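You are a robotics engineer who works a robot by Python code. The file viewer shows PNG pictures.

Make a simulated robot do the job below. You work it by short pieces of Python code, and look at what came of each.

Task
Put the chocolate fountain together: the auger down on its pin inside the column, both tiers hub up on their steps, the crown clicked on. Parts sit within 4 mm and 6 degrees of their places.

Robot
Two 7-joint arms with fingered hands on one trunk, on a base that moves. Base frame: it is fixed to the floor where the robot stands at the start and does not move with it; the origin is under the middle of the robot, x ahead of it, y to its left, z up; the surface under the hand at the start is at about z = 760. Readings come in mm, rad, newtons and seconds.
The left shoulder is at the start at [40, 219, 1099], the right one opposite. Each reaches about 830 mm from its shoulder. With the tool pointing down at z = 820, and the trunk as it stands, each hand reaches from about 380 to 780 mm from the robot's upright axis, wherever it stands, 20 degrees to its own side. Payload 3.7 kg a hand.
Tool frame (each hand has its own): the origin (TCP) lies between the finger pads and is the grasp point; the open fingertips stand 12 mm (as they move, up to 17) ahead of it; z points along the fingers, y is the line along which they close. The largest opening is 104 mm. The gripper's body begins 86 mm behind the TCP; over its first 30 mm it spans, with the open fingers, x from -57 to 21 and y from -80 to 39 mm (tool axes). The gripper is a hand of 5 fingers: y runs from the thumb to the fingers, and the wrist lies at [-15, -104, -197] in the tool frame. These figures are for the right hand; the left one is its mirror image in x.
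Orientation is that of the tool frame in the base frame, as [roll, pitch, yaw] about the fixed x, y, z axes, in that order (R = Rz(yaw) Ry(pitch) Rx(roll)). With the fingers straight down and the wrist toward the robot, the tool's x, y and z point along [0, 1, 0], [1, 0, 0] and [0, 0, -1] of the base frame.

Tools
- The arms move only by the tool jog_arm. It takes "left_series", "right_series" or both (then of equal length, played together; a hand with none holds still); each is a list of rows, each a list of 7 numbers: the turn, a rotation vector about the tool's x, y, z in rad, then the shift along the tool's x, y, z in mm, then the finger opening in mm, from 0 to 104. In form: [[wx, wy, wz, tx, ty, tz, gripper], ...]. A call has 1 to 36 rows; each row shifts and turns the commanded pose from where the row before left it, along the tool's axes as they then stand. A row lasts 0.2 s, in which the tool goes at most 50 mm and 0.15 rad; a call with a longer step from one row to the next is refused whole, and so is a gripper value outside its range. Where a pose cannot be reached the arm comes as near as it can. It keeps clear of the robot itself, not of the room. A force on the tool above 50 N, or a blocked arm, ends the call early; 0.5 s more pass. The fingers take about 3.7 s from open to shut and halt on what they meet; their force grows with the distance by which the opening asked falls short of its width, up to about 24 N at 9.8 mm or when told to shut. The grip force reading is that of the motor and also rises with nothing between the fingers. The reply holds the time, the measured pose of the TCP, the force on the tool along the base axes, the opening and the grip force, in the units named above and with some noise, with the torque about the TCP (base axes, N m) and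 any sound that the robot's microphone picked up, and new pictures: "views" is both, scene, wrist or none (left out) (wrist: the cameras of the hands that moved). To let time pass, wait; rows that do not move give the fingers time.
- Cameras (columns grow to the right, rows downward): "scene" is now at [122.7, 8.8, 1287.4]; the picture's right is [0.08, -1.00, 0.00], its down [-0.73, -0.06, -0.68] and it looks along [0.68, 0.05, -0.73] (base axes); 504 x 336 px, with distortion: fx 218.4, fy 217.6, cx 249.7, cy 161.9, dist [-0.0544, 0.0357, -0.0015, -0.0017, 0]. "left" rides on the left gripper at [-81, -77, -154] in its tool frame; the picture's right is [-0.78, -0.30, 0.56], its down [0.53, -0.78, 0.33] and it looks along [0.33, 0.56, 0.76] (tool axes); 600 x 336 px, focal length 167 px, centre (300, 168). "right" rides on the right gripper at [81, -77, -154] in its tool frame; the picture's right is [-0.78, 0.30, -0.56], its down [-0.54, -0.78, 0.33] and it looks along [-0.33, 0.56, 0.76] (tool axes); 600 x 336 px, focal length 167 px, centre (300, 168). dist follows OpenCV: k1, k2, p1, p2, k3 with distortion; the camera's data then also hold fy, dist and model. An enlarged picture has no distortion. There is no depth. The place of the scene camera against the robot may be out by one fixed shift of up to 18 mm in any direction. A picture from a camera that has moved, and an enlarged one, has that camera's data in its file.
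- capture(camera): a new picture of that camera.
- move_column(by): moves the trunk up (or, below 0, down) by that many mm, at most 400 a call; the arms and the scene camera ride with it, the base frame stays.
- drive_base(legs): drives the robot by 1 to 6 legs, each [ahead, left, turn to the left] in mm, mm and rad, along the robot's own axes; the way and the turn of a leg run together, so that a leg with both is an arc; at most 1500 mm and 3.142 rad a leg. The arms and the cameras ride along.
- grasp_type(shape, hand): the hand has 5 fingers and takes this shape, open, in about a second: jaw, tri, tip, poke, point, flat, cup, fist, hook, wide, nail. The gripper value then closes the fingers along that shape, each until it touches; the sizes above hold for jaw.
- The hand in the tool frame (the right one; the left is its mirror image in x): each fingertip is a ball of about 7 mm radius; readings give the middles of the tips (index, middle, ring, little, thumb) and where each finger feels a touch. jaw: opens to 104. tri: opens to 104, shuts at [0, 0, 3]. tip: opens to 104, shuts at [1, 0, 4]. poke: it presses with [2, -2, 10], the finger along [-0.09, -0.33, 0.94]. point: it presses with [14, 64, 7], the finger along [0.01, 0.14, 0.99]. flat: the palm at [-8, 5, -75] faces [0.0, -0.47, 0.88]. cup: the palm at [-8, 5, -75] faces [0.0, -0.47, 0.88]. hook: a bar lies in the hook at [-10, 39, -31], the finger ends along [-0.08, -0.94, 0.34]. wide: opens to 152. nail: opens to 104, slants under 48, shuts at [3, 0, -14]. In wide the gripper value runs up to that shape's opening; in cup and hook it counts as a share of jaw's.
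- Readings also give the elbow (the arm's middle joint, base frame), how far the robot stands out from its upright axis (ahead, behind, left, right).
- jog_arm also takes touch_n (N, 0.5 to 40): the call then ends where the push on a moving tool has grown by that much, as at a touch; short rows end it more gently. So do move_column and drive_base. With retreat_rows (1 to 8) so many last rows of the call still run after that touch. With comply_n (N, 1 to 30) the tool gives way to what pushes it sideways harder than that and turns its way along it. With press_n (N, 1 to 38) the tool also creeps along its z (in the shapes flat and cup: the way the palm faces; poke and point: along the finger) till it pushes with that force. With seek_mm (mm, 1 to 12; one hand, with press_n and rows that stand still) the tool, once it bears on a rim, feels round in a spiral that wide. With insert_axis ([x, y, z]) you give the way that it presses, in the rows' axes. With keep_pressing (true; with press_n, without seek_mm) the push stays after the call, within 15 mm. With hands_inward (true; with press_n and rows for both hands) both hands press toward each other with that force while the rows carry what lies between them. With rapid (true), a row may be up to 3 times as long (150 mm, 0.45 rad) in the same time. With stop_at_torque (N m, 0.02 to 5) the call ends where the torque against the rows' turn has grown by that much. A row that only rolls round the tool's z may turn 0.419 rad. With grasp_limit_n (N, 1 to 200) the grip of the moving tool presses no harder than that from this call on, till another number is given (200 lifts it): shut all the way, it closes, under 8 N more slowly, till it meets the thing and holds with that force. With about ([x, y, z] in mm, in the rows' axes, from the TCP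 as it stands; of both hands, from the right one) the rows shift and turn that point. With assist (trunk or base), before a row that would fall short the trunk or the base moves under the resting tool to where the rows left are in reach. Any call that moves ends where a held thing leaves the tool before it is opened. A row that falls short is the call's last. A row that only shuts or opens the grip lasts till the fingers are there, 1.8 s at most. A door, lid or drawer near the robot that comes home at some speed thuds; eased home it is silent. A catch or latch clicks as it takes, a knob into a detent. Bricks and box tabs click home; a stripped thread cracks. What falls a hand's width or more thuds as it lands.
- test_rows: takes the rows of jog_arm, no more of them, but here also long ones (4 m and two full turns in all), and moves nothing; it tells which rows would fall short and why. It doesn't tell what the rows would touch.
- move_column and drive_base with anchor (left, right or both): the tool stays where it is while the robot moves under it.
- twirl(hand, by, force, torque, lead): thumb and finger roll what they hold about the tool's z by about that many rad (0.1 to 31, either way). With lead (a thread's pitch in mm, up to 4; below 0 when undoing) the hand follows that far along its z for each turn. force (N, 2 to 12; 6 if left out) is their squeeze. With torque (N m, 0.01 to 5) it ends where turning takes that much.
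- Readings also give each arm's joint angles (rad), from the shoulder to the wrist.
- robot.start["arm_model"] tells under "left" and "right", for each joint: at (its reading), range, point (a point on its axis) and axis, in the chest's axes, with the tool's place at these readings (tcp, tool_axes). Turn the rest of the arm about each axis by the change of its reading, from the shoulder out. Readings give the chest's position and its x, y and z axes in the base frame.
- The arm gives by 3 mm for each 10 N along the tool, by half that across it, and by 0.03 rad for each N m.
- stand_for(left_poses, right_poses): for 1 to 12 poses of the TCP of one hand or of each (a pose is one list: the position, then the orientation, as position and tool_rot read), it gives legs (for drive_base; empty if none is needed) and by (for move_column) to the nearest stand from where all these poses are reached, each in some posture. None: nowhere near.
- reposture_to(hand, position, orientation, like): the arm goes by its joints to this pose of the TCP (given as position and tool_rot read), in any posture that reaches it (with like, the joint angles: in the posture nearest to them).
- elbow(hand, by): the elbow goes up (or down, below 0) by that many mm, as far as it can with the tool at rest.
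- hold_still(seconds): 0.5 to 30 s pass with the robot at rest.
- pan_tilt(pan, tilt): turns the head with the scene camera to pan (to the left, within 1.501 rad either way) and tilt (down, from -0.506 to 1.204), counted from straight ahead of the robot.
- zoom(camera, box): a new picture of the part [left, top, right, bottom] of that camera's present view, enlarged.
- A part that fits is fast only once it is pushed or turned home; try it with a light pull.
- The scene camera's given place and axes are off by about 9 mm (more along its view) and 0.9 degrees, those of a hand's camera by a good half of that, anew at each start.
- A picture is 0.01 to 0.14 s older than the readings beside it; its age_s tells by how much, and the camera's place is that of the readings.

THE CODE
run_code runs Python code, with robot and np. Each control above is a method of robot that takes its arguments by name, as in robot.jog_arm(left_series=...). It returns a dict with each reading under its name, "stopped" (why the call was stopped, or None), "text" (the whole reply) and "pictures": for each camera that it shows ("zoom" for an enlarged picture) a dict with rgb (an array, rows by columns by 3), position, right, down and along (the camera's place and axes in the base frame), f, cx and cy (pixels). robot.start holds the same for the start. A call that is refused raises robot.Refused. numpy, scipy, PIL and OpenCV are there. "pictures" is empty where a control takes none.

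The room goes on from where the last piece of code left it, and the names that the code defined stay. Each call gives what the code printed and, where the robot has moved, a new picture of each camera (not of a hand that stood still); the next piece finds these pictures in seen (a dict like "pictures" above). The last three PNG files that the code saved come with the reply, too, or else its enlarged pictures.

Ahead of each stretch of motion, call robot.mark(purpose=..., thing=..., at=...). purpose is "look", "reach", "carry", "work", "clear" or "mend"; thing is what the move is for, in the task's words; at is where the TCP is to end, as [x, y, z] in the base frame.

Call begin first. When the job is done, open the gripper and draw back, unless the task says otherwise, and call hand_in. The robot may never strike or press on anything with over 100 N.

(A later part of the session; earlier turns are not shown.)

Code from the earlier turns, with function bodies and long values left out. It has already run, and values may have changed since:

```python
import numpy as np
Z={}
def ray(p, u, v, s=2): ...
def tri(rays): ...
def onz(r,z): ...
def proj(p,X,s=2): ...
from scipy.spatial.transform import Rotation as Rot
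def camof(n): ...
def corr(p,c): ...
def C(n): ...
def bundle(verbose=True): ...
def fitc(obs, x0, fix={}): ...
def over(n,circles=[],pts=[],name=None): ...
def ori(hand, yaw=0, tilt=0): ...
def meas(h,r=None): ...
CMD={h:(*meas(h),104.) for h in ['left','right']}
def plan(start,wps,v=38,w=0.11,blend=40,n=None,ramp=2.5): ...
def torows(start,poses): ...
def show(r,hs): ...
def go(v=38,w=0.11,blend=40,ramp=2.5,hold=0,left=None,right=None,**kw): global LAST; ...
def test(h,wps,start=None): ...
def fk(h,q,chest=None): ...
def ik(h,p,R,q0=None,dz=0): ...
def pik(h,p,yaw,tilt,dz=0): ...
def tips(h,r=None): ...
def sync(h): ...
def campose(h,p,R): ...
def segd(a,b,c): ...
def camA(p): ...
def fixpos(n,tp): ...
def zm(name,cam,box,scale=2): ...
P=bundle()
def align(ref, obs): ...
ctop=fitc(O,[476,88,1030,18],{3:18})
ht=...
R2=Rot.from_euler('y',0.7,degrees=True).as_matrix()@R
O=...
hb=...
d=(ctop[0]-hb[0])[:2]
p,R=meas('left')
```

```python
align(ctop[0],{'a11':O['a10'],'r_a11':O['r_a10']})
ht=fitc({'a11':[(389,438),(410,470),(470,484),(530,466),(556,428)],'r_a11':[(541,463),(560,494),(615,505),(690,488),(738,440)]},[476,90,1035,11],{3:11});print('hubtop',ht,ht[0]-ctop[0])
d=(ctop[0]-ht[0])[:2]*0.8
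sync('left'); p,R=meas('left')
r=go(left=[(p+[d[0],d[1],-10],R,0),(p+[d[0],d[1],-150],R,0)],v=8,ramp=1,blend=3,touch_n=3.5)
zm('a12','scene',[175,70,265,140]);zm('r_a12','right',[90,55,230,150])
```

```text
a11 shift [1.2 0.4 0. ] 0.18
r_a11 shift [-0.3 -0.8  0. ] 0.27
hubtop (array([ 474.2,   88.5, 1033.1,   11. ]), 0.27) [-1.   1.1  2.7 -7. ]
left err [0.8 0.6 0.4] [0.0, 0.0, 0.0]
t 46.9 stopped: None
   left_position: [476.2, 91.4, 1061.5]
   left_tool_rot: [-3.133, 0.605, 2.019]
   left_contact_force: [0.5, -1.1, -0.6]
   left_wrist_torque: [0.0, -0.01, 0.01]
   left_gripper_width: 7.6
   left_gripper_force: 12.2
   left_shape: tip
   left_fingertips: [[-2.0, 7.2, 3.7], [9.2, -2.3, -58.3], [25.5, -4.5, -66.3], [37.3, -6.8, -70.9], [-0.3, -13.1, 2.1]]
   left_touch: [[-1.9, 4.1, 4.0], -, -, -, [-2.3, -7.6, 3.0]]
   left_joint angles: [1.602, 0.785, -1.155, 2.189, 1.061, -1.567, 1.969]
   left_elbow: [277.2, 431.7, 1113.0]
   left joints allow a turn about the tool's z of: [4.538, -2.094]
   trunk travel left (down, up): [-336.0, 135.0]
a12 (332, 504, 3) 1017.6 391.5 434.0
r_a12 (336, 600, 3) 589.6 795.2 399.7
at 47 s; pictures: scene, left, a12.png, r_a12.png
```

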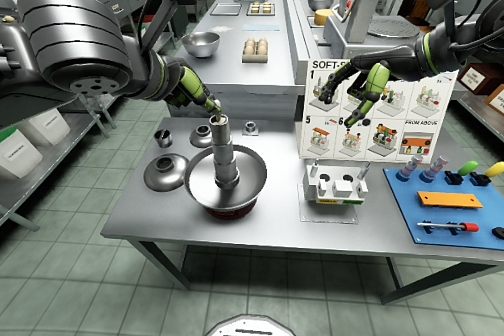

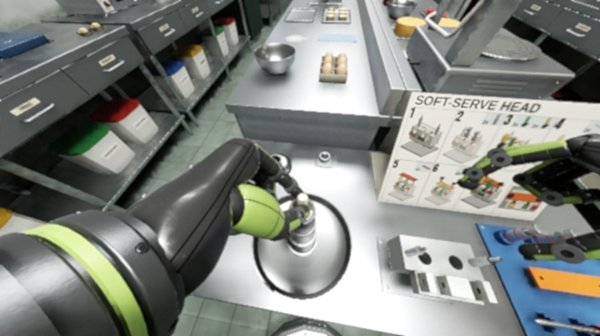

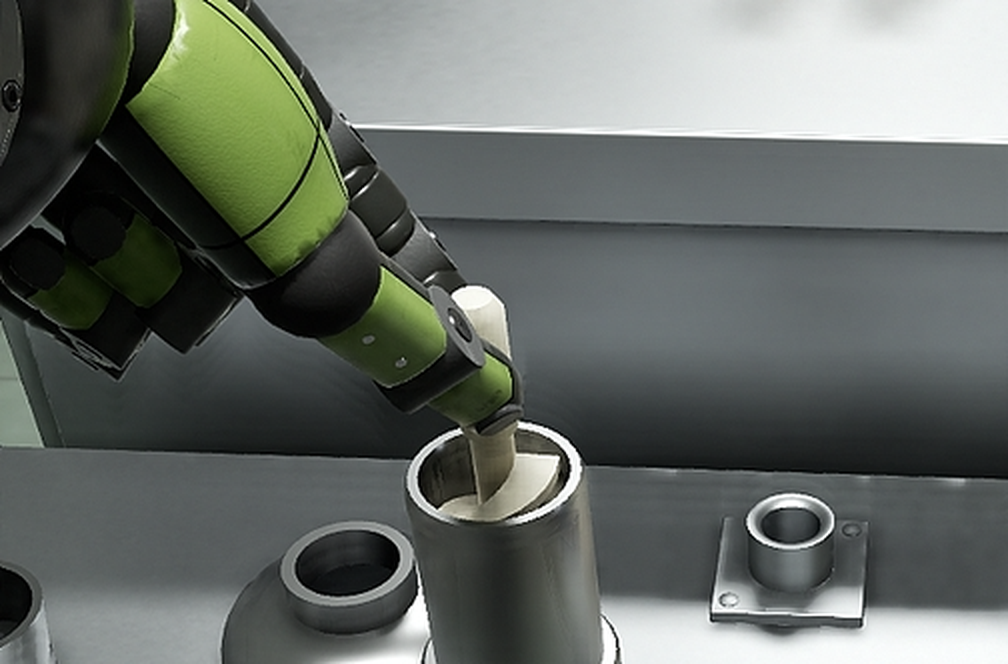

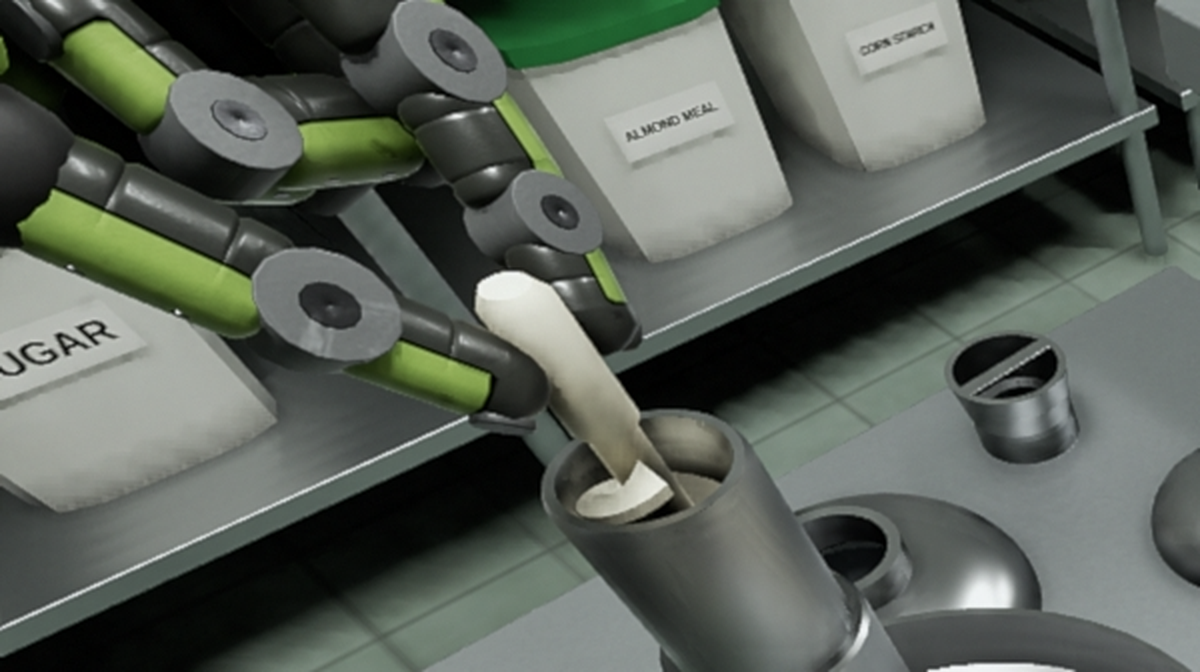

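```python
O9={'a12':[(405,483),(505,422),(584,465),(485,528),(430,514),(555,508)],'r_a12':[(541,490),(680,408),(747,450),(610,533),(700,508)]}
align(ctop[0],O9)
print('top',tri([ray(C('a12'),473,297),ray(C('r_a12'),504,285)]),'nail',tri([ray(C('a12'),502,424),ray(C('r_a12'),520,430)]),'flight',tri([ray(C('a12'),559,457),ray(C('r_a12'),665,483)]))
sync('left'); p,R=meas('left')
r=go(left=[(p+[0,0,-24],R,0)],v=3,ramp=1,touch_n=4)
zm('a13','scene',[175,70,265,140]);zm('r_a13','right',[90,55,230,150])
```

```text
a12 shift [1.4 0.6 0. ] 0.31
r_a12 shift [-0.6 -0.5  0. ] 0.33
top (array([ 474.2,   86.3, 1072.4]), [0.0, 0.0]) nail (array([ 461.2,   80.7, 1052.6]), [0.3, 0.3]) flight (array([ 474. ,   73.3, 1035.9]), [0.0, 0.0])
left err [ 1.  -0.9  4.3] [-0.06, 0.13, 0.02]
t 49.2 stopped: stopped in row 9 (left hand): the force on the tool changed by as much as was asked; the commanded pose now lies on the row's line, as far along as the tool got
   left_position: [477.2, 90.5, 1041.8]
   left_tool_rot: [-3.13, 0.605, 2.021]
   left_contact_force: [0.2, -0.9, 1.4]
   left_wrist_torque: [-0.01, -0.01, 0.02]
   left_gripper_width: 7.7
   left_gripper_force: 12.7
   left_shape: tip
   left_fingertips: [[-2.0, 7.2, 3.7], [9.2, -2.3, -58.3], [25.5, -4.5, -66.3], [37.3, -6.8, -70.9], [-0.7, -12.4, 1.7]]
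   left_touch: [[-1.6, 3.9, 3.6], -, -, -, [-2.2, -8.4, 3.4]]
   left_joint angles: [1.557, 0.794, -1.173, 2.213, 1.011, -1.545, 1.984]
   left_elbow: [272.1, 430.6, 1102.1]
   left joints allow a turn about the tool's z of: [1.222, -1.222]
   trunk travel left (down, up): [-336.0, 136.0]
   stopped in row 9 (left hand): the force on the tool changed by as much as was asked; the commanded pose now lies on the row's line, as far along as the tool got
a13 (332, 504, 3) 1017.6 391.5 434.0
r_a13 (336, 600, 3) 589.6 795.2 399.7
at 49 s; pictures: scene, left, a13.png, r_a13.png
```

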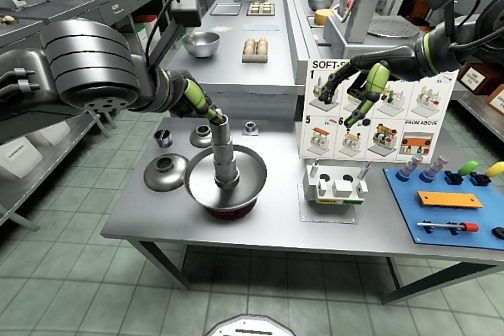

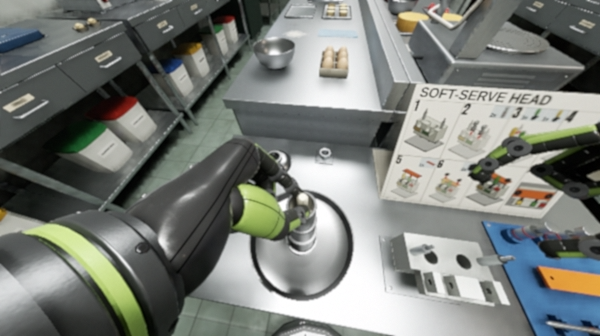

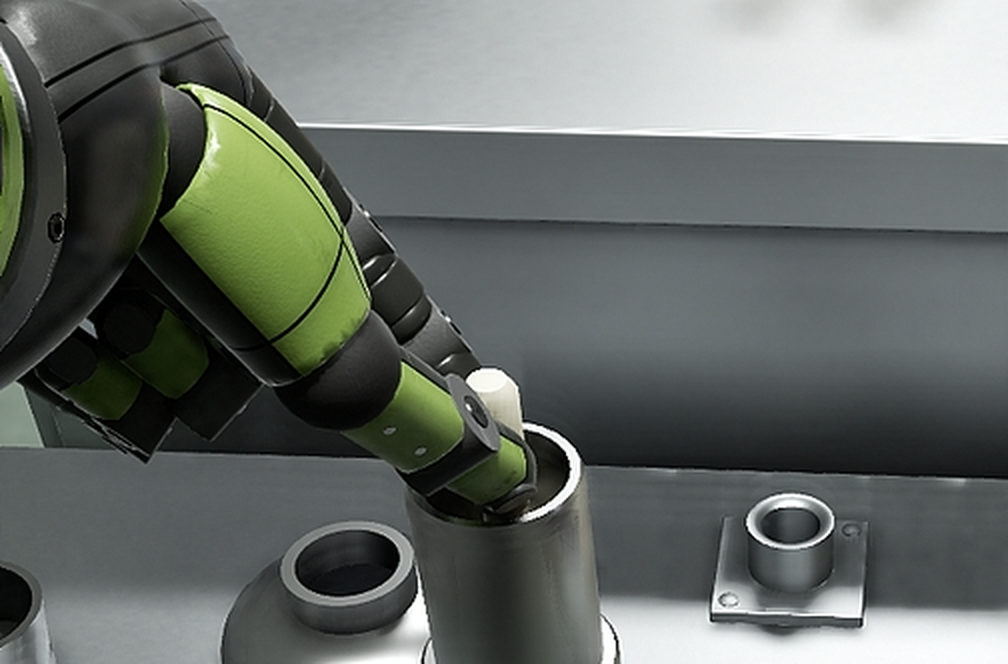

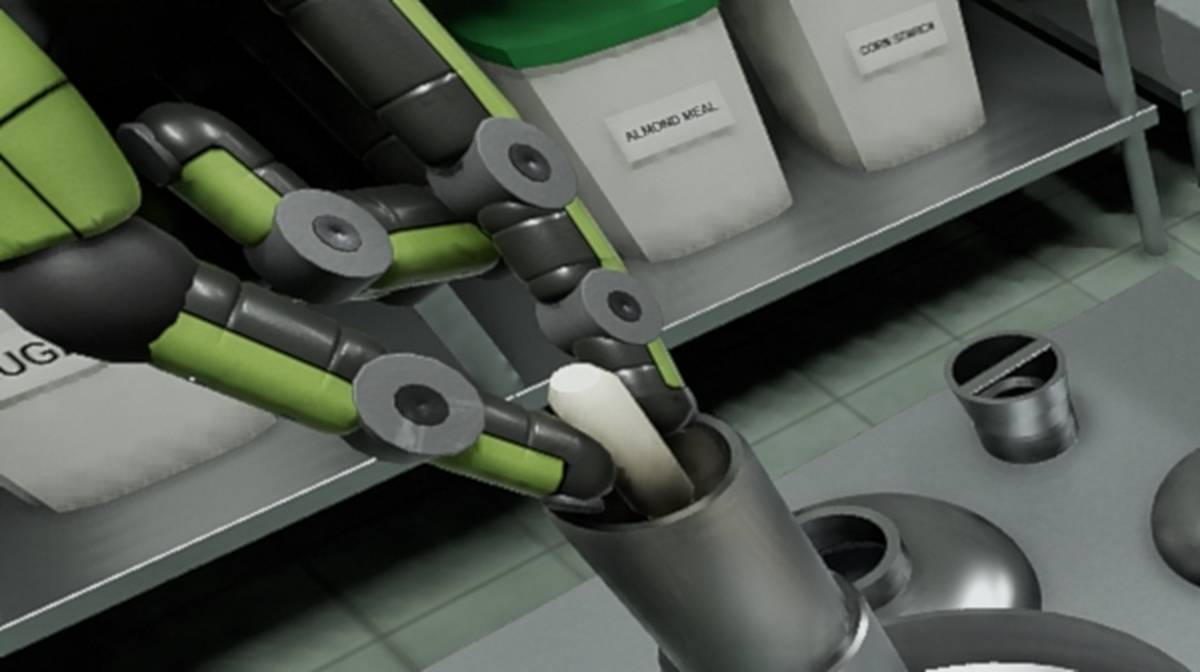

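```python
align(ctop[0],{'a13':O9['a12'],'r_a13':O9['r_a12']})
print('top',tri([ray(C('a13'),487,380),ray(C('r_a13'),576,378)]))
robot.mark(purpose='clear',thing='auger',at=[470,110,1085])
sync('left'); p,R=meas('left')
r=go(left=[(p+[0,0,1],R,26)],hold=1)
sync('left'); p,R=meas('left')
r=go(left=[(p+[-6,16,42],R,50)],v=20)
zm('a14','scene',[120,30,260,140]);zm('r_a14','right',[40,10,230,150]); zm('a15','scene',[190,90,250,135])
```

```text
a13 shift [1.3 0.6 0. ] 0.31
r_a13 shift [-0.7 -0.5  0. ] 0.33
top (array([ 474.6,   85.9, 1053.4]), [0.1, 0.1])
left err [-2.2 -0.7 -0.5] [0.0, 0.0, 0.0]
t 50.1 stopped: None
   left_position: [475.0, 89.8, 1042.3]
   left_tool_rot: [-3.13, 0.605, 2.021]
   left_contact_force: [0.6, 0.3, -0.3]
   left_wrist_torque: [0.02, 0.02, -0.01]
   left_gripper_width: 27.1
   left_gripper_force: 0.0
   left_shape: tip
   left_fingertips: [[-0.9, 18.6, 2.9], [9.1, -3.4, -56.1], [24.6, -5.3, -62.5], [36.8, -5.6, -68.4], [-1.1, -22.7, 1.8]]
   left_joint angles: [1.559, 0.792, -1.173, 2.215, 1.011, -1.548, 1.986]
   left_elbow: [276.0, 431.0, 1103.1]
   left joints allow a turn about the tool's z of: [1.222, -1.222]
   trunk travel left (down, up): [-336.0, 136.0]
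left err [ 0.3  0.6 -0.1] [0.0, 0.0, 0.0]
t 51.4 stopped: None
   left_position: [469.3, 106.4, 1084.2]
   left_tool_rot: [-3.13, 0.605, 2.021]
   left_contact_force: [0.0, 0.4, -0.5]
   left_wrist_torque: [-0.03, 0.0, -0.05]
   left_gripper_width: 48.1
   left_gripper_force: 0.0
   left_shape: tip
   left_fingertips: [[0.0, 32.3, 3.6], [8.4, -4.4, -47.1], [25.4, -6.8, -54.8], [35.7, -7.9, -61.8], [-0.1, -32.9, 2.9]]
   left_joint angles: [1.63, 0.82, -1.096, 2.183, 1.134, -1.593, 1.923]
   left_elbow: [271.0, 438.3, 1122.2]
   left joints allow a turn about the tool's z of: [4.363, -1.396]
   trunk travel left (down, up): [-336.0, 136.0]
a14 (332, 504, 3) 644.3 430.5 396.5
r_a14 (336, 600, 3) 400.1 696.0 379.2
a15 (332, 504, 3) 1589.3 469.0 528.1
at 51 s; pictures: scene, left, a14.png, r_a14.png, a15.png
```

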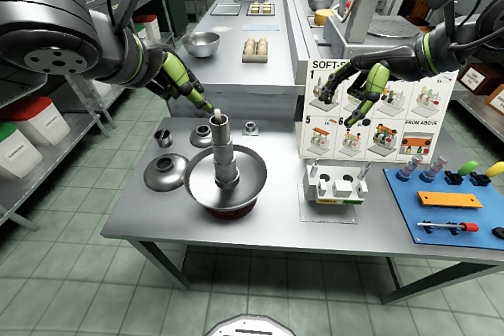

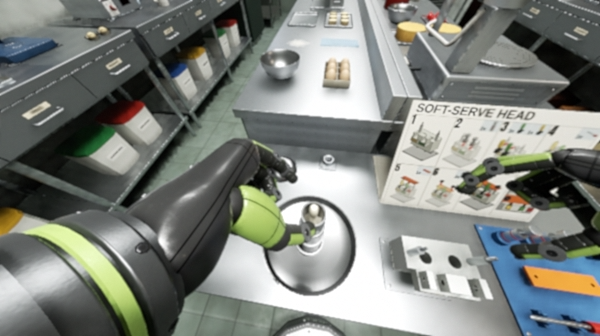

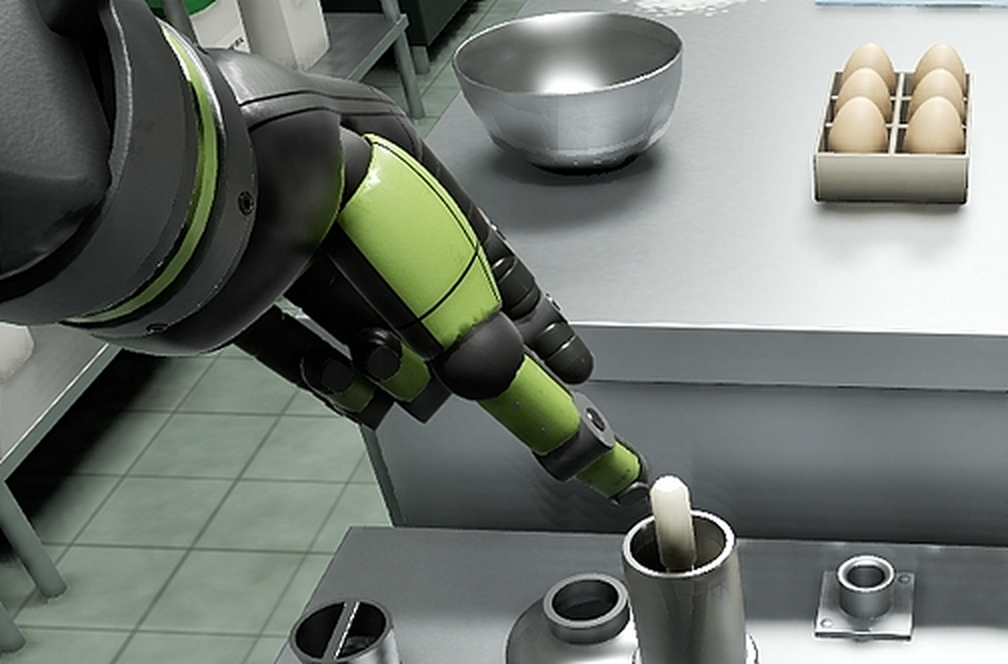

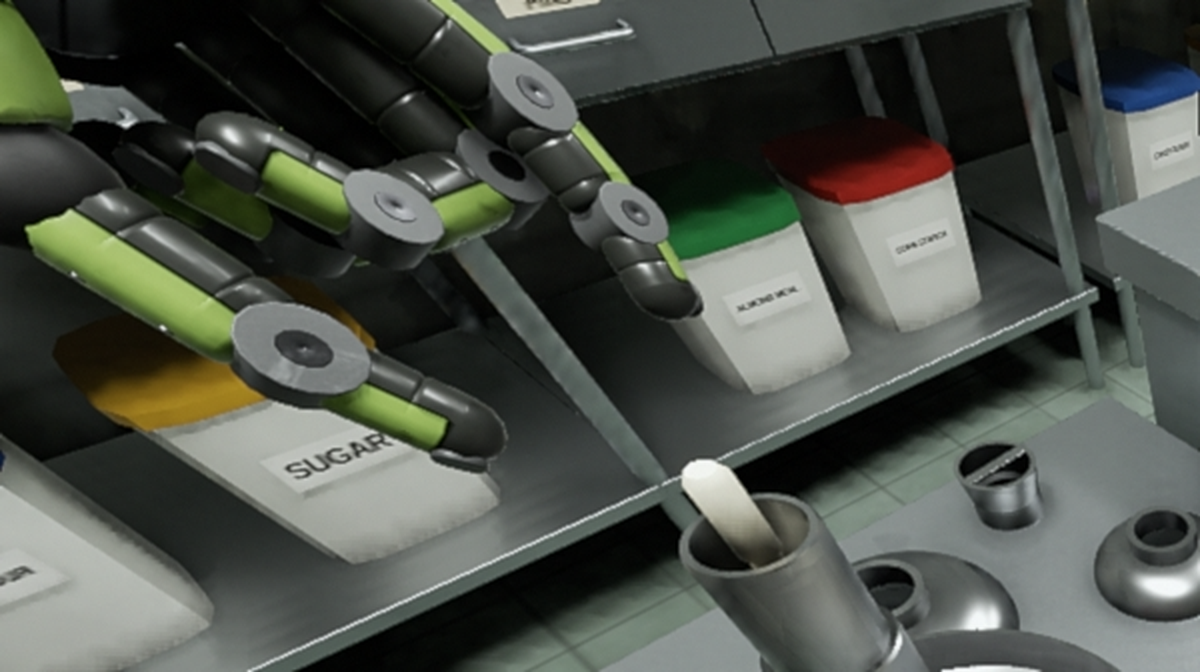

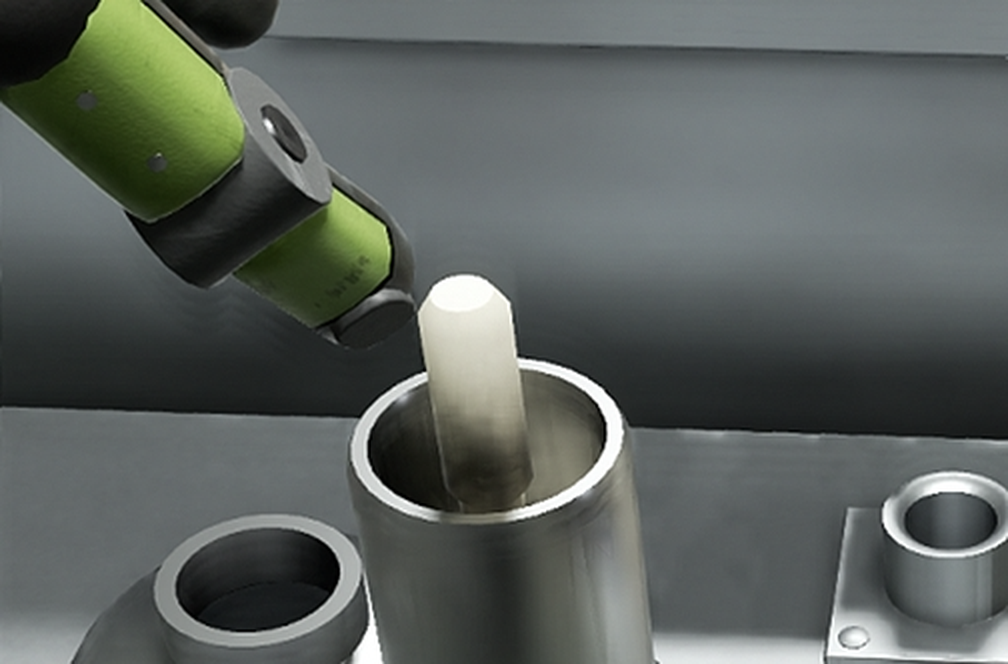

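```python
align(ctop[0],{'a15':[(348,465),(475,528),(625,437),(585,380),(390,511),(575,502),(390,393)],'r_a14':[(679,548),(775,492),(819,520),(728,578)]})
print('top',tri([ray(C('a15'),462,292),ray(C('r_a14'),701,470)]),'length',P['augtop'][2]-P['stNL'][2])
p,R=meas('left')
def xplane(n,u,v,x):
    o,d=ray(C(n),u,v); o=R.T@(o-p); d=R.T@d; return o+d*(x-o[0])/d[0]
print('mid DIP',xplane('r_a14',393,205,1),xplane('r_a14',430,248,1),'PIP',xplane('r_a14',505,165,2),xplane('r_a14',540,200,2))
print('idx DIP',xplane('r_a14',634,212,-8),'PIP',xplane('r_a14',535,92,-10),'thumb IP',xplane('r_a14',303,348,-10),xplane('r_a14',300,394,-10))
print(R.T@(tri([ray(C('r_a14'),303,348),ray(C('a14'),596,419)])[0]-p))
def yplane(n,u,v,y):
    o,d=ray(C(n),u,v); o=R.T@(o-p); d=R.T@d; return o+d*(y-o[1])/d[1]
for y in (10,20,30): print(y,yplane('a14',420,423,y),yplane('a14',375,429,y))
zm('t1','scene',[140,148,194,196]);zm('t2','scene',[182,118,227,150]);zm('r_t3','right',[200,95,290,145])
```

```text
a15 shift [2.1 0.5 0. ] 0.16
r_a14 shift [-0.7 -0.5  0. ] 0.46
top (array([ 474.8,   87.4, 1053.6]), [0.4, 0.4]) length 213.4744097416691
mid DIP [  1.    1.2 -31.5] [  1.   -1.5 -23.2] PIP [  2.   29.4 -29.8] [  2.   28.5 -22. ]
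idx DIP [ -8.   38.  -10.7] PIP [-10.   42.4 -35.8] thumb IP [-10.  -42.1 -17.2] [-10.  -50.2 -12. ]
[ -7.  -41.  -17.4]
10 [ 40.1  10.  -25.7] [ 49.8  10.  -33.6]
20 [ 43.4  20.  -21.1] [ 53.4  20.  -29.3]
30 [ 46.7  30.  -16.5] [ 56.9  30.  -24.9]
t1 (332, 504, 3) 1487.7 819.6 95.4
t2 (332, 504, 3) 2239.5 716.7 454.1
r_t3 (336, 600, 3) 1111.4 666.7 488.0
at 51 s; pictures: t1.png, t2.png, r_t3.png
```

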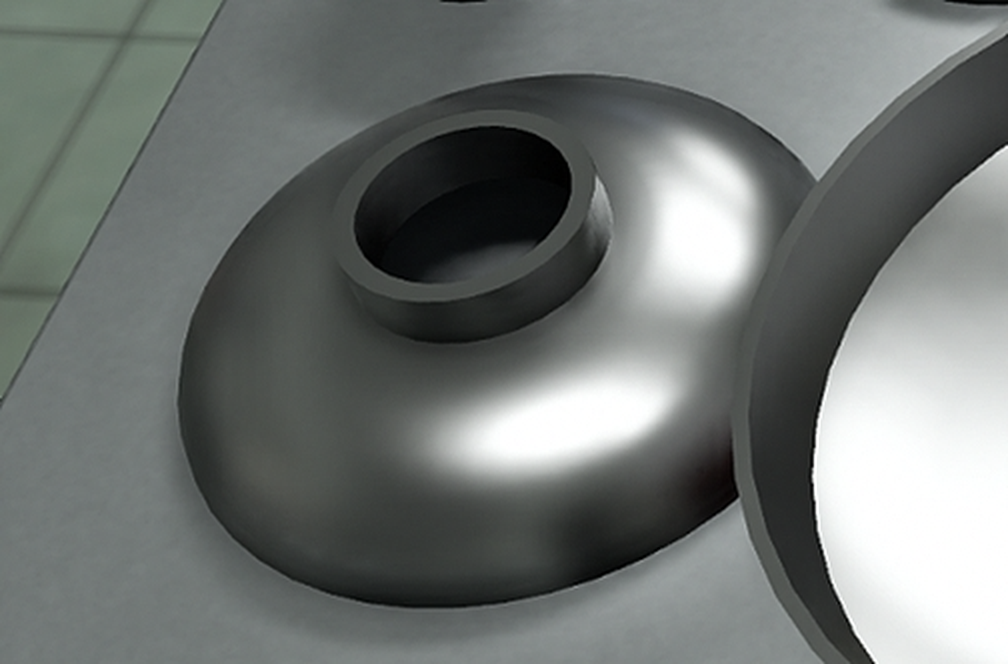

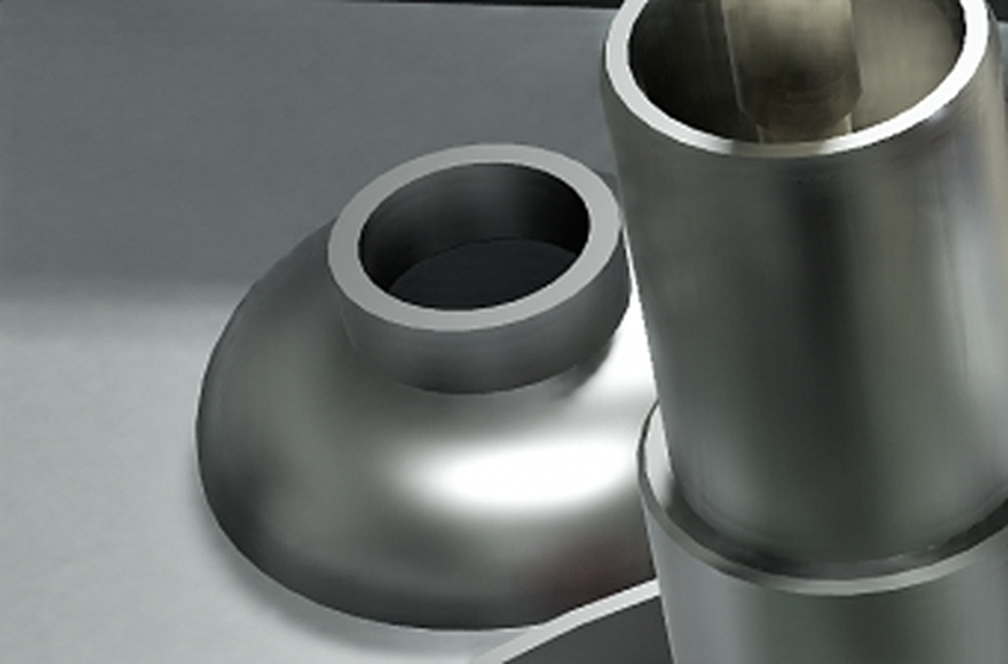

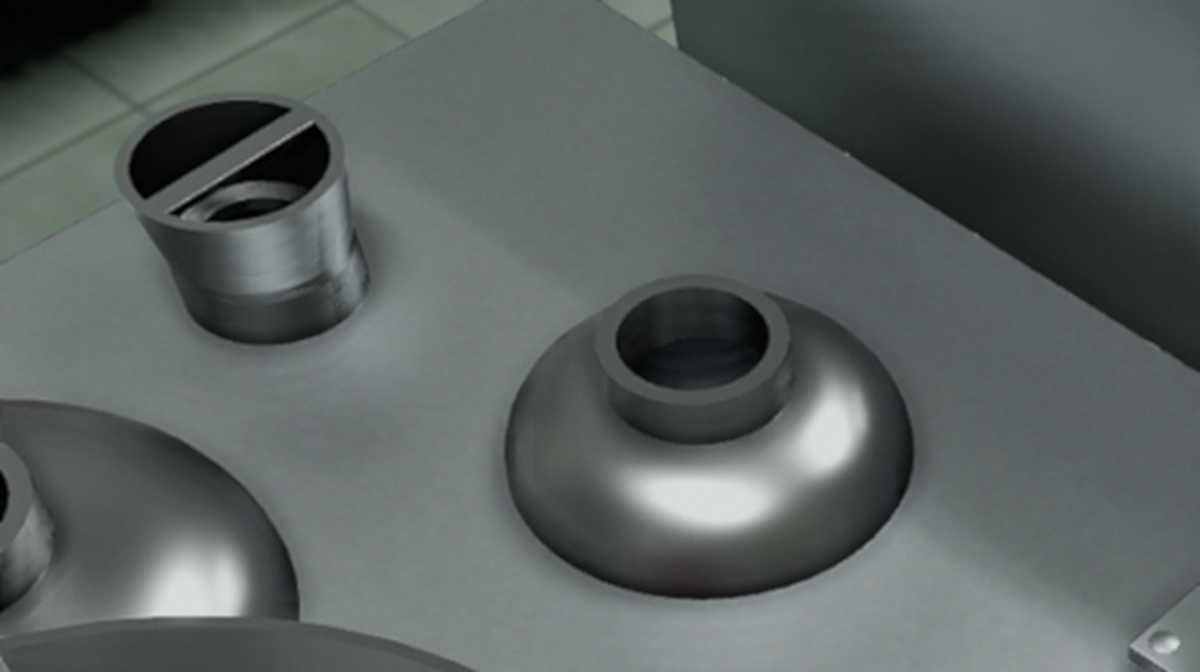

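```python
lz=P['large'][2]
a=fitc({'t1':[(333,225),(495,110),(597,185),(425,302),(370,155),(550,258)]},[550,295,lz,29],{2:lz});print(a)
print('outer foot',fitc({'t1':[(440,343),(385,329),(520,330),(580,287),(611,232)]},a[0],{0:a[0][0],1:a[0][1],3:a[0][3]}))
b=fitc({'t1':[(354,222),(492,126),(573,186),(432,284)]},[550,295,lz,29],{2:lz});print(b)
print('inner foot',fitc({'t1':[(510,178),(440,196),(395,235)]},b[0],{0:b[0][0],1:b[0][1],3:b[0][3]}))
sz=P['small'][2]
a=fitc({'t2':[(328,255),(495,143),(621,225),(452,331)]},[720,213,sz,25],{2:sz});print(a)
print('outer foot',fitc({'t2':[(465,393),(390,380),(560,374)]},a[0],{0:a[0][0],1:a[0][1],3:a[0][3]}))
b=fitc({'t2':[(359,250),(490,163),(590,226),(458,311)]},[720,213,sz,19],{2:sz});print(b)
print('inner foot',fitc({'t2':[(505,238),(430,255),(570,252)]},b[0],{0:b[0][0],1:b[0][1],3:b[0][3]}))
K={'mid':(18,28,-21),'ring':(36,20,-24),'little':(52,15,-31),'thumbIP':(10,-50,-9),'idxDIP':(8,40,-4),'heel':(58,-30,-90),'wrist':(55,-75,-120)}
for th in (30,35,40,45):
    s,c=np.sin(np.radians(th)),np.cos(np.radians(th))
    print(th,{k:(round(-x*s-(z-3.3)*c),round(np.hypot(x*c-(z-3.3)*s,y))) for k,(x,y,z) in K.items()})
    print('   dist to axis',{k:(round(np.hypot(x*c-(z-3.3)*s,y)),'h',round(-x*s-(z-3.3)*c)) for k,(x,y,z) in {'midDIP':(1,0,-23),'palm':(-21,5,-75),'palm2':(-24,20,-62),'thumbbase':(-20,-22,-55)}.items()})
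for y in (0,10,25):
    pik('left',[550,296,801],y,42);pik('left',[475,90,1110],y,42);pik('left',[475,90,940],y,42)
```

```text
(array([551.6, 294. , 804.6,  28.2]), 0.34)
outer foot (array([551.6, 294. , 790.6,  28.2]), 0.4)
(array([551.4, 294. , 804.6,  23.2]), 0.05)
inner foot (array([551.4, 294. , 787.5,  23.2]), 0.18)
(array([719.1, 212.2, 799.5,  24.8]), 0.08)
outer foot (array([719.1, 212.2, 785.5,  24.8]), 0.26)
(array([718.9, 212.2, 799.5,  19.5]), 0.05)
inner foot (array([718.9, 212.2, 809.6,  19.5]), 4.57)
30 {'mid': (12, 39), 'ring': (6, 49), 'little': (4, 64), 'thumbIP': (6, 52), 'idxDIP': (2, 41), 'heel': (52, 101), 'wrist': (79, 133)}
   dist to axis {'midDIP': (14, 'h', 22), 'palm': (22, 'h', 78), 'palm2': (23, 'h', 69), 'thumbbase': (25, 'h', 60)}
35 {'mid': (10, 40), 'ring': (2, 49), 'little': (-2, 64), 'thumbIP': (4, 52), 'idxDIP': (1, 41), 'heel': (43, 105), 'wrist': (69, 138)}
   dist to axis {'midDIP': (16, 'h', 21), 'palm': (28, 'h', 76), 'palm2': (27, 'h', 67), 'thumbbase': (28, 'h', 59)}
40 {'mid': (7, 41), 'ring': (-2, 49), 'little': (-7, 64), 'thumbIP': (3, 52), 'idxDIP': (0, 41), 'heel': (34, 109), 'wrist': (59, 143)}
   dist to axis {'midDIP': (18, 'h', 20), 'palm': (35, 'h', 73), 'palm2': (31, 'h', 65), 'thumbbase': (31, 'h', 58)}
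45 {'mid': (4, 41), 'ring': (-6, 49), 'little': (-13, 63), 'thumbIP': (2, 52), 'idxDIP': (0, 41), 'heel': (25, 111), 'wrist': (48, 147)}
   dist to axis {'midDIP': (19, 'h', 18), 'palm': (41, 'h', 70), 'palm2': (35, 'h', 63), 'thumbbase': (35, 'h', 55)}
left [550, 296, 801] 0 42 err 0.0 margin 1.08 [0.48, 0.88, -0.38, 1.42, 1.56, -0.92, 0.19] [153.  457.5 922.7]
left [475, 90, 1110] 0 42 err 0.0 margin 0.51 [1.62, 0.94, -1.11, 2.01, 1.47, -1.14, 1.39] [ 241.5  463.  1117.4]
left [475, 90, 940] 0 42 err 0.0 margin 0.38 [1.09, 0.99, -1.08, 2.13, 1.06, -0.9, 1.4] [ 211.9  473.7 1020.6]
left [550, 296, 801] 10 42 err 0.0 margin 0.94 [0.56, 1.08, -0.7, 1.57, 1.5, -0.6, 0.55] [139.4 490.4 968.8]
left [475, 90, 1110] 10 42 err 0.0 margin 0.42 [1.7, 0.94, -1.18, 2.09, 1.33, -1.2, 1.66] [ 241.2  461.6 1132.4]
left [475, 90, 940] 10 42 err 0.0 margin 0.29 [1.06, 0.96, -1.05, 2.22, 0.83, -1.05, 1.68] [ 216.6  467.4 1011.2]
left [550, 296, 801] 25 42 err 0.0 margin 0.76 [0.7, 1.18, -1.0, 1.75, 0.84, -0.48, 1.46] [ 136.3  504.7 1001.7]
left [475, 90, 1110] 25 42 err 0.0 margin 0.34 [1.84, 0.87, -1.31, 2.18, 1.17, -1.37, 2.05] [ 250.4  447.7 1161.2]
left [475, 90, 940] 25 42 err 0.0 margin 0.20 [1.06, 0.86, -1.08, 2.31, 0.59, -1.35, 2.01] [237.6 446.7 999.7]
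at 51 s; pictures: none, as the robot has not moved
```

```python
RL=ori('left',15,32)
hub=np.array([550.5,294.3,804.6]); PIN=np.array([0,0,3.6])
tcpL=hub+[0,0,-3]-RL@PIN
robot.mark(purpose='reach',thing='large tier',at=[float(x) for x in tcpL])
r=robot.grasp_type(shape='tri',hand='left'); LAST=r; CMD['left']=(*meas('left'),104.)
wps=[([510,250,1050],ori('left',20,33),95),(tcpL+[0,4,110],RL,80),(tcpL+[0,0,28],RL,72)]
t=test('left',wps+[(tcpL,RL,70),(tcpL+[0,0,300],RL,0),([475,90,1110],RL,0),([475,90,940],RL,0)])
if 'every row is in reach' in t['text']:
    r=go(left=wps,blend=70)
    zm('t4','scene',[120,125,210,200]);zm('l_t4','left',[240,140,390,280])
    T=tips('left')
    for n in ['t4','l_t4']: over(n,[[*hub,28.2],[*hub,23.2]],T[[0,1,4]])
```

```text
every row is in reach
left fingertips at the last pose, as now bent (base frame): [[533.0, 97.0, 942.0], [525.0, 109.0, 932.0], [456.0, 137.0, 973.0], [451.0, 149.0, 973.0], [418.0, 74.0, 938.0]]
left err [ 1.   0.3 -1.7] [0.02, 0.03, -0.1]
t 56.0 stopped: None
   left_position: [551.0, 296.4, 831.0]
   left_tool_rot: [3.142, 0.558, 1.831]
   left_contact_force: [-0.4, 0.3, -0.4]
   left_wrist_torque: [0.01, 0.01, -0.02]
   left_gripper_width: 71.4
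   left_gripper_force: 0.1
   left_shape: tri
   left_fingertips: [[-8.9, 43.1, 3.3], [9.0, 42.8, 4.4], [25.4, -6.8, -54.8], [36.1, -7.9, -60.8], [-0.1, -44.3, 3.4]]
   left_joint angles: [1.04, 1.203, -1.241, 1.735, 1.152, -0.625, 1.084]
   left_elbow: [159.8, 506.5, 1037.4]
   left joints allow a turn about the tool's z of: [0.175, -2.793]
   trunk travel left (down, up): [-336.0, 136.0]
t4 (332, 504, 3) 949.6 624.1 162.4
l_t4 (336, 600, 3) 400.1 264.0 67.2
at 56 s; pictures: scene, left, l_t4.png, o_t4.png, o_l_t4.png
```

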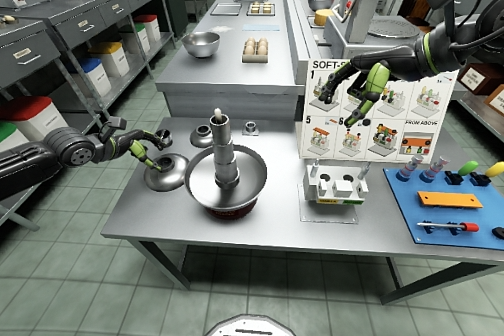

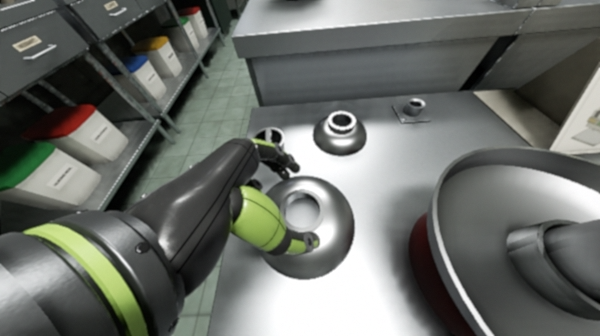

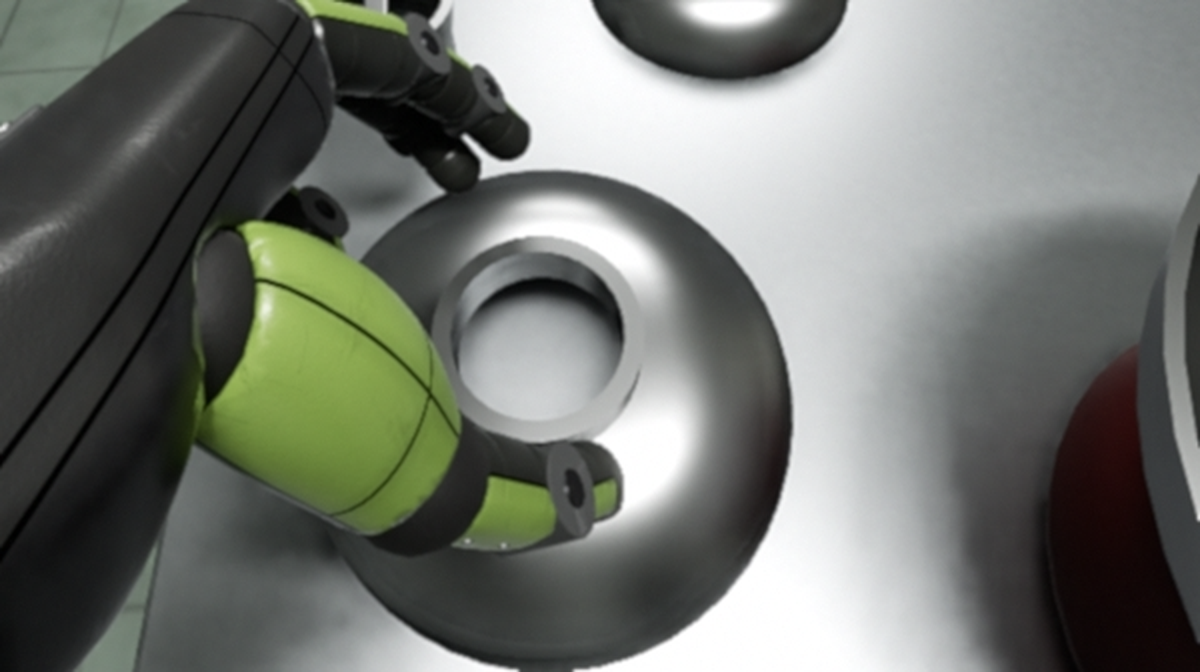

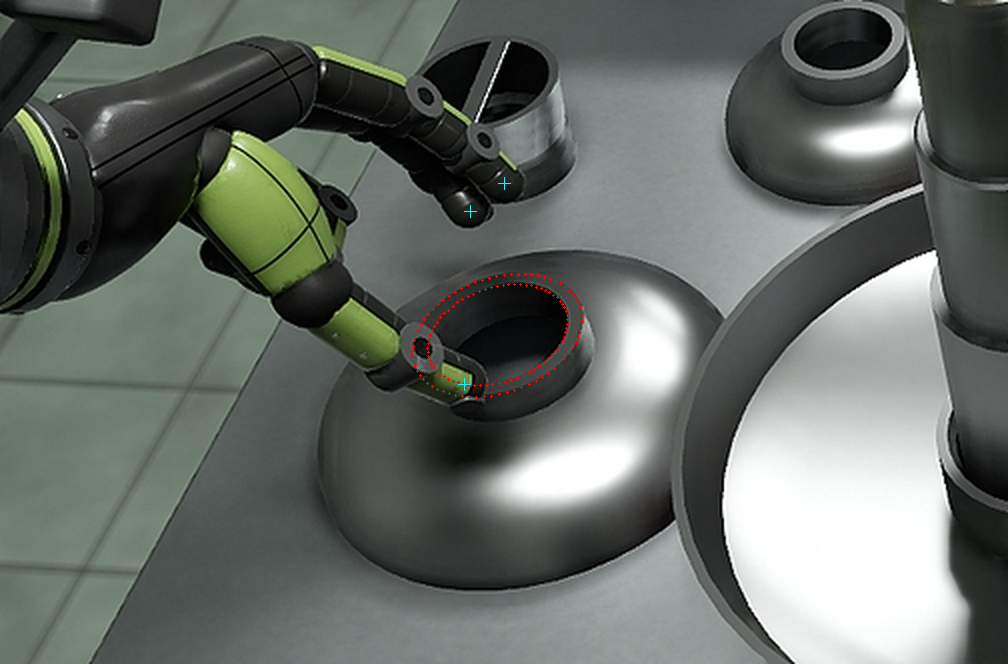

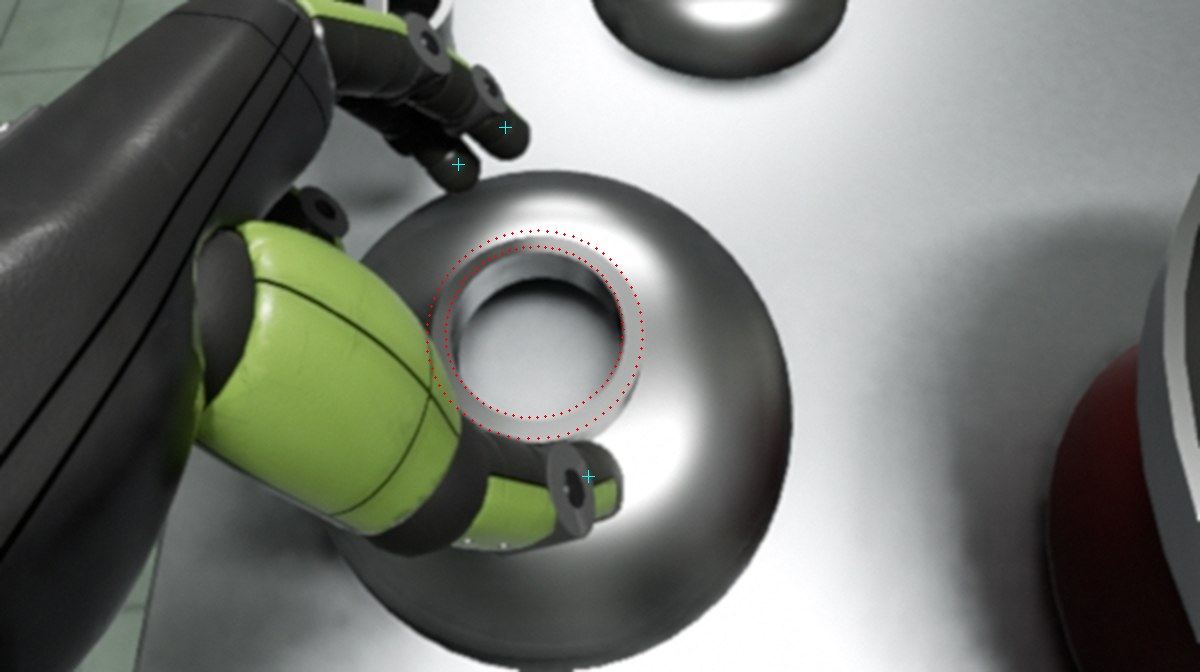

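```python
sync('left')
r=go(left=[(tcpL+[0,-0.5,14],RL,66),(tcpL+[0,-0.5,-2.5],RL,66)],v=4.5,ramp=1.5,blend=3,touch_n=2.5)
zm('t5','scene',[130,140,200,195]);zm('l_t5','left',[245,150,355,260])
T=tips('left');print(T)
```

```text
left err [ 0.8 -1.2  4.6] [0.09, -0.21, -0.12]
t 58.3 stopped: stopped in row 8 (left hand): the force on the tool changed by as much as was asked; the commanded pose now lies on the row's line, as far along as the tool got
   left_position: [550.8, 294.4, 806.8]
   left_tool_rot: [3.137, 0.558, 1.828]
   left_contact_force: [0.4, -0.4, 2.2]
   left_wrist_torque: [0.06, -0.04, -0.01]
   left_gripper_width: 66.1
   left_gripper_force: 0.1
   left_shape: tri
   left_fingertips: [[-9.0, 40.0, 4.0], [8.9, 39.5, 3.7], [25.4, -6.8, -54.8], [35.6, -7.9, -61.7], [0.2, -41.2, 3.1]]
   left_touch: [-, [13.2, 40.3, 11.1], -, -, -]
   left_joint angles: [0.988, 1.182, -1.25, 1.71, 1.098, -0.571, 1.108]
   left_elbow: [160.5, 504.6, 1028.0]
   left joints allow a turn about the tool's z of: [0.175, -2.793]
   trunk travel left (down, up): [-335.0, 136.0]
   stopped in row 8 (left hand): the force on the tool changed by as much as was asked; the commanded pose now lies on the row's line, as far along as the tool got
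t5 (332, 504, 3) 1296.5 759.2 131.4
l_t5 (336, 600, 3) 509.2 300.0 55.0
[[592.  295.2 808.3]
 [587.6 310.  799.1]
 [531.1 341.5 839.8]
 [526.9 353.1 840.3]
 [511.4 282.4 803.9]]
at 58 s; pictures: scene, left, t5.png, l_t5.png
```

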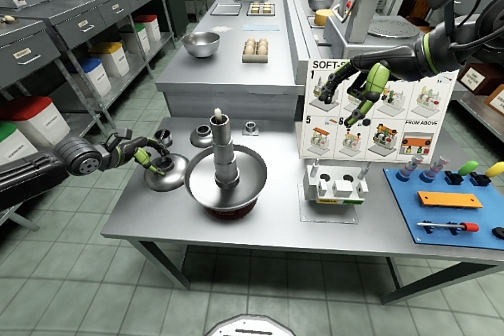

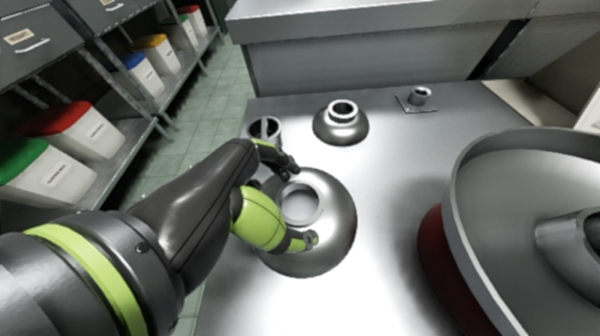

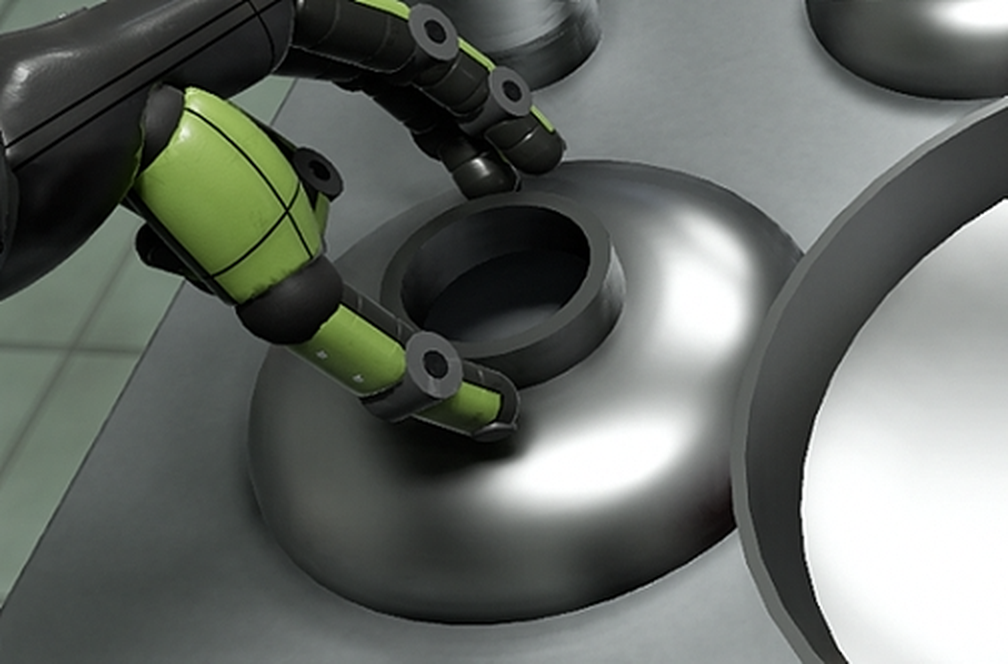

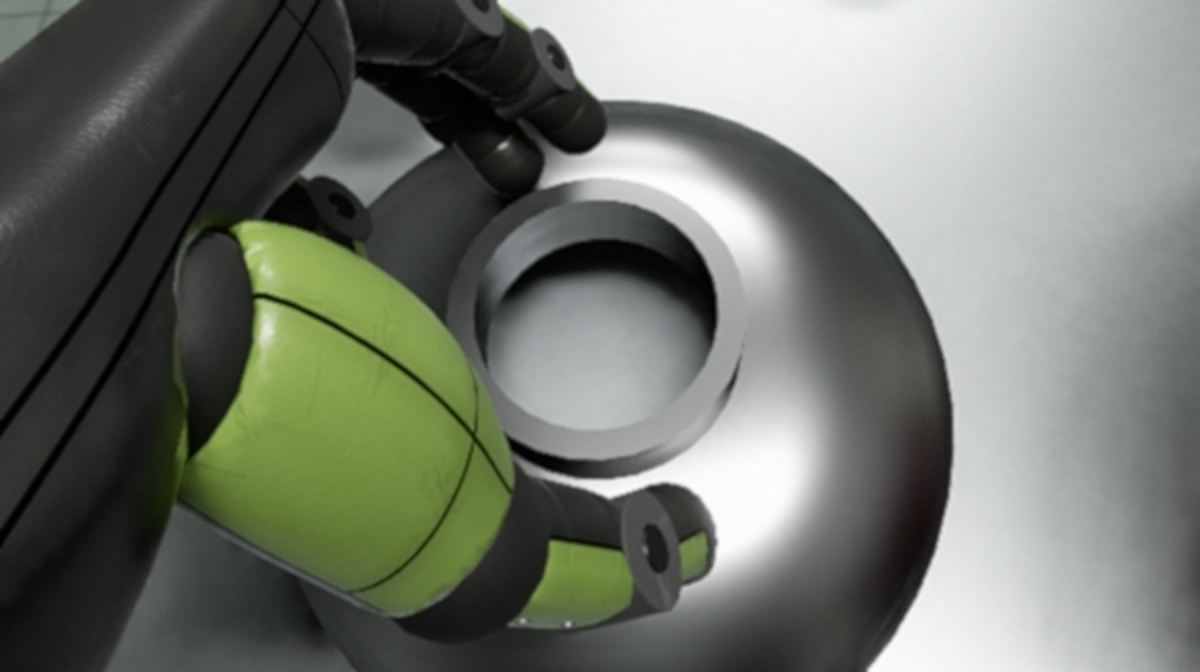

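```python
h2=fitc({'t5':[(381,290),(520,191),(612,257),(480,358),(570,322)],'l_t5':[(447,315),(600,179),(746,320),(595,460)]},[550,295,805,28]);print(h2)
hx,hy,hz,_=h2[0]
VC=[[hx,hy,hz+h,22] for h in (0,20,38)]+[[hx,hy,hz+h,18] for h in (55,70,88)]+[[hx,hy,hz+111,6]]
zm('l_t6','left',[200,90,390,270]);zm('t6','scene',[110,115,210,200]);zm('r_t6','right',[170,95,250,160])
for n in ['t6','l_t6','r_t6']: over(n,VC,T[[0,1,4]])
```

```text
(array([549.9, 293. , 806.1,  27.9]), 0.33)
l_t6 (336, 600, 3) 311.2 309.3 145.6
t6 (332, 504, 3) 835.9 599.2 182.4
r_t6 (336, 600, 3) 861.8 765.2 377.4
at 58 s; pictures: o_t6.png, o_l_t6.png, o_r_t6.png
```

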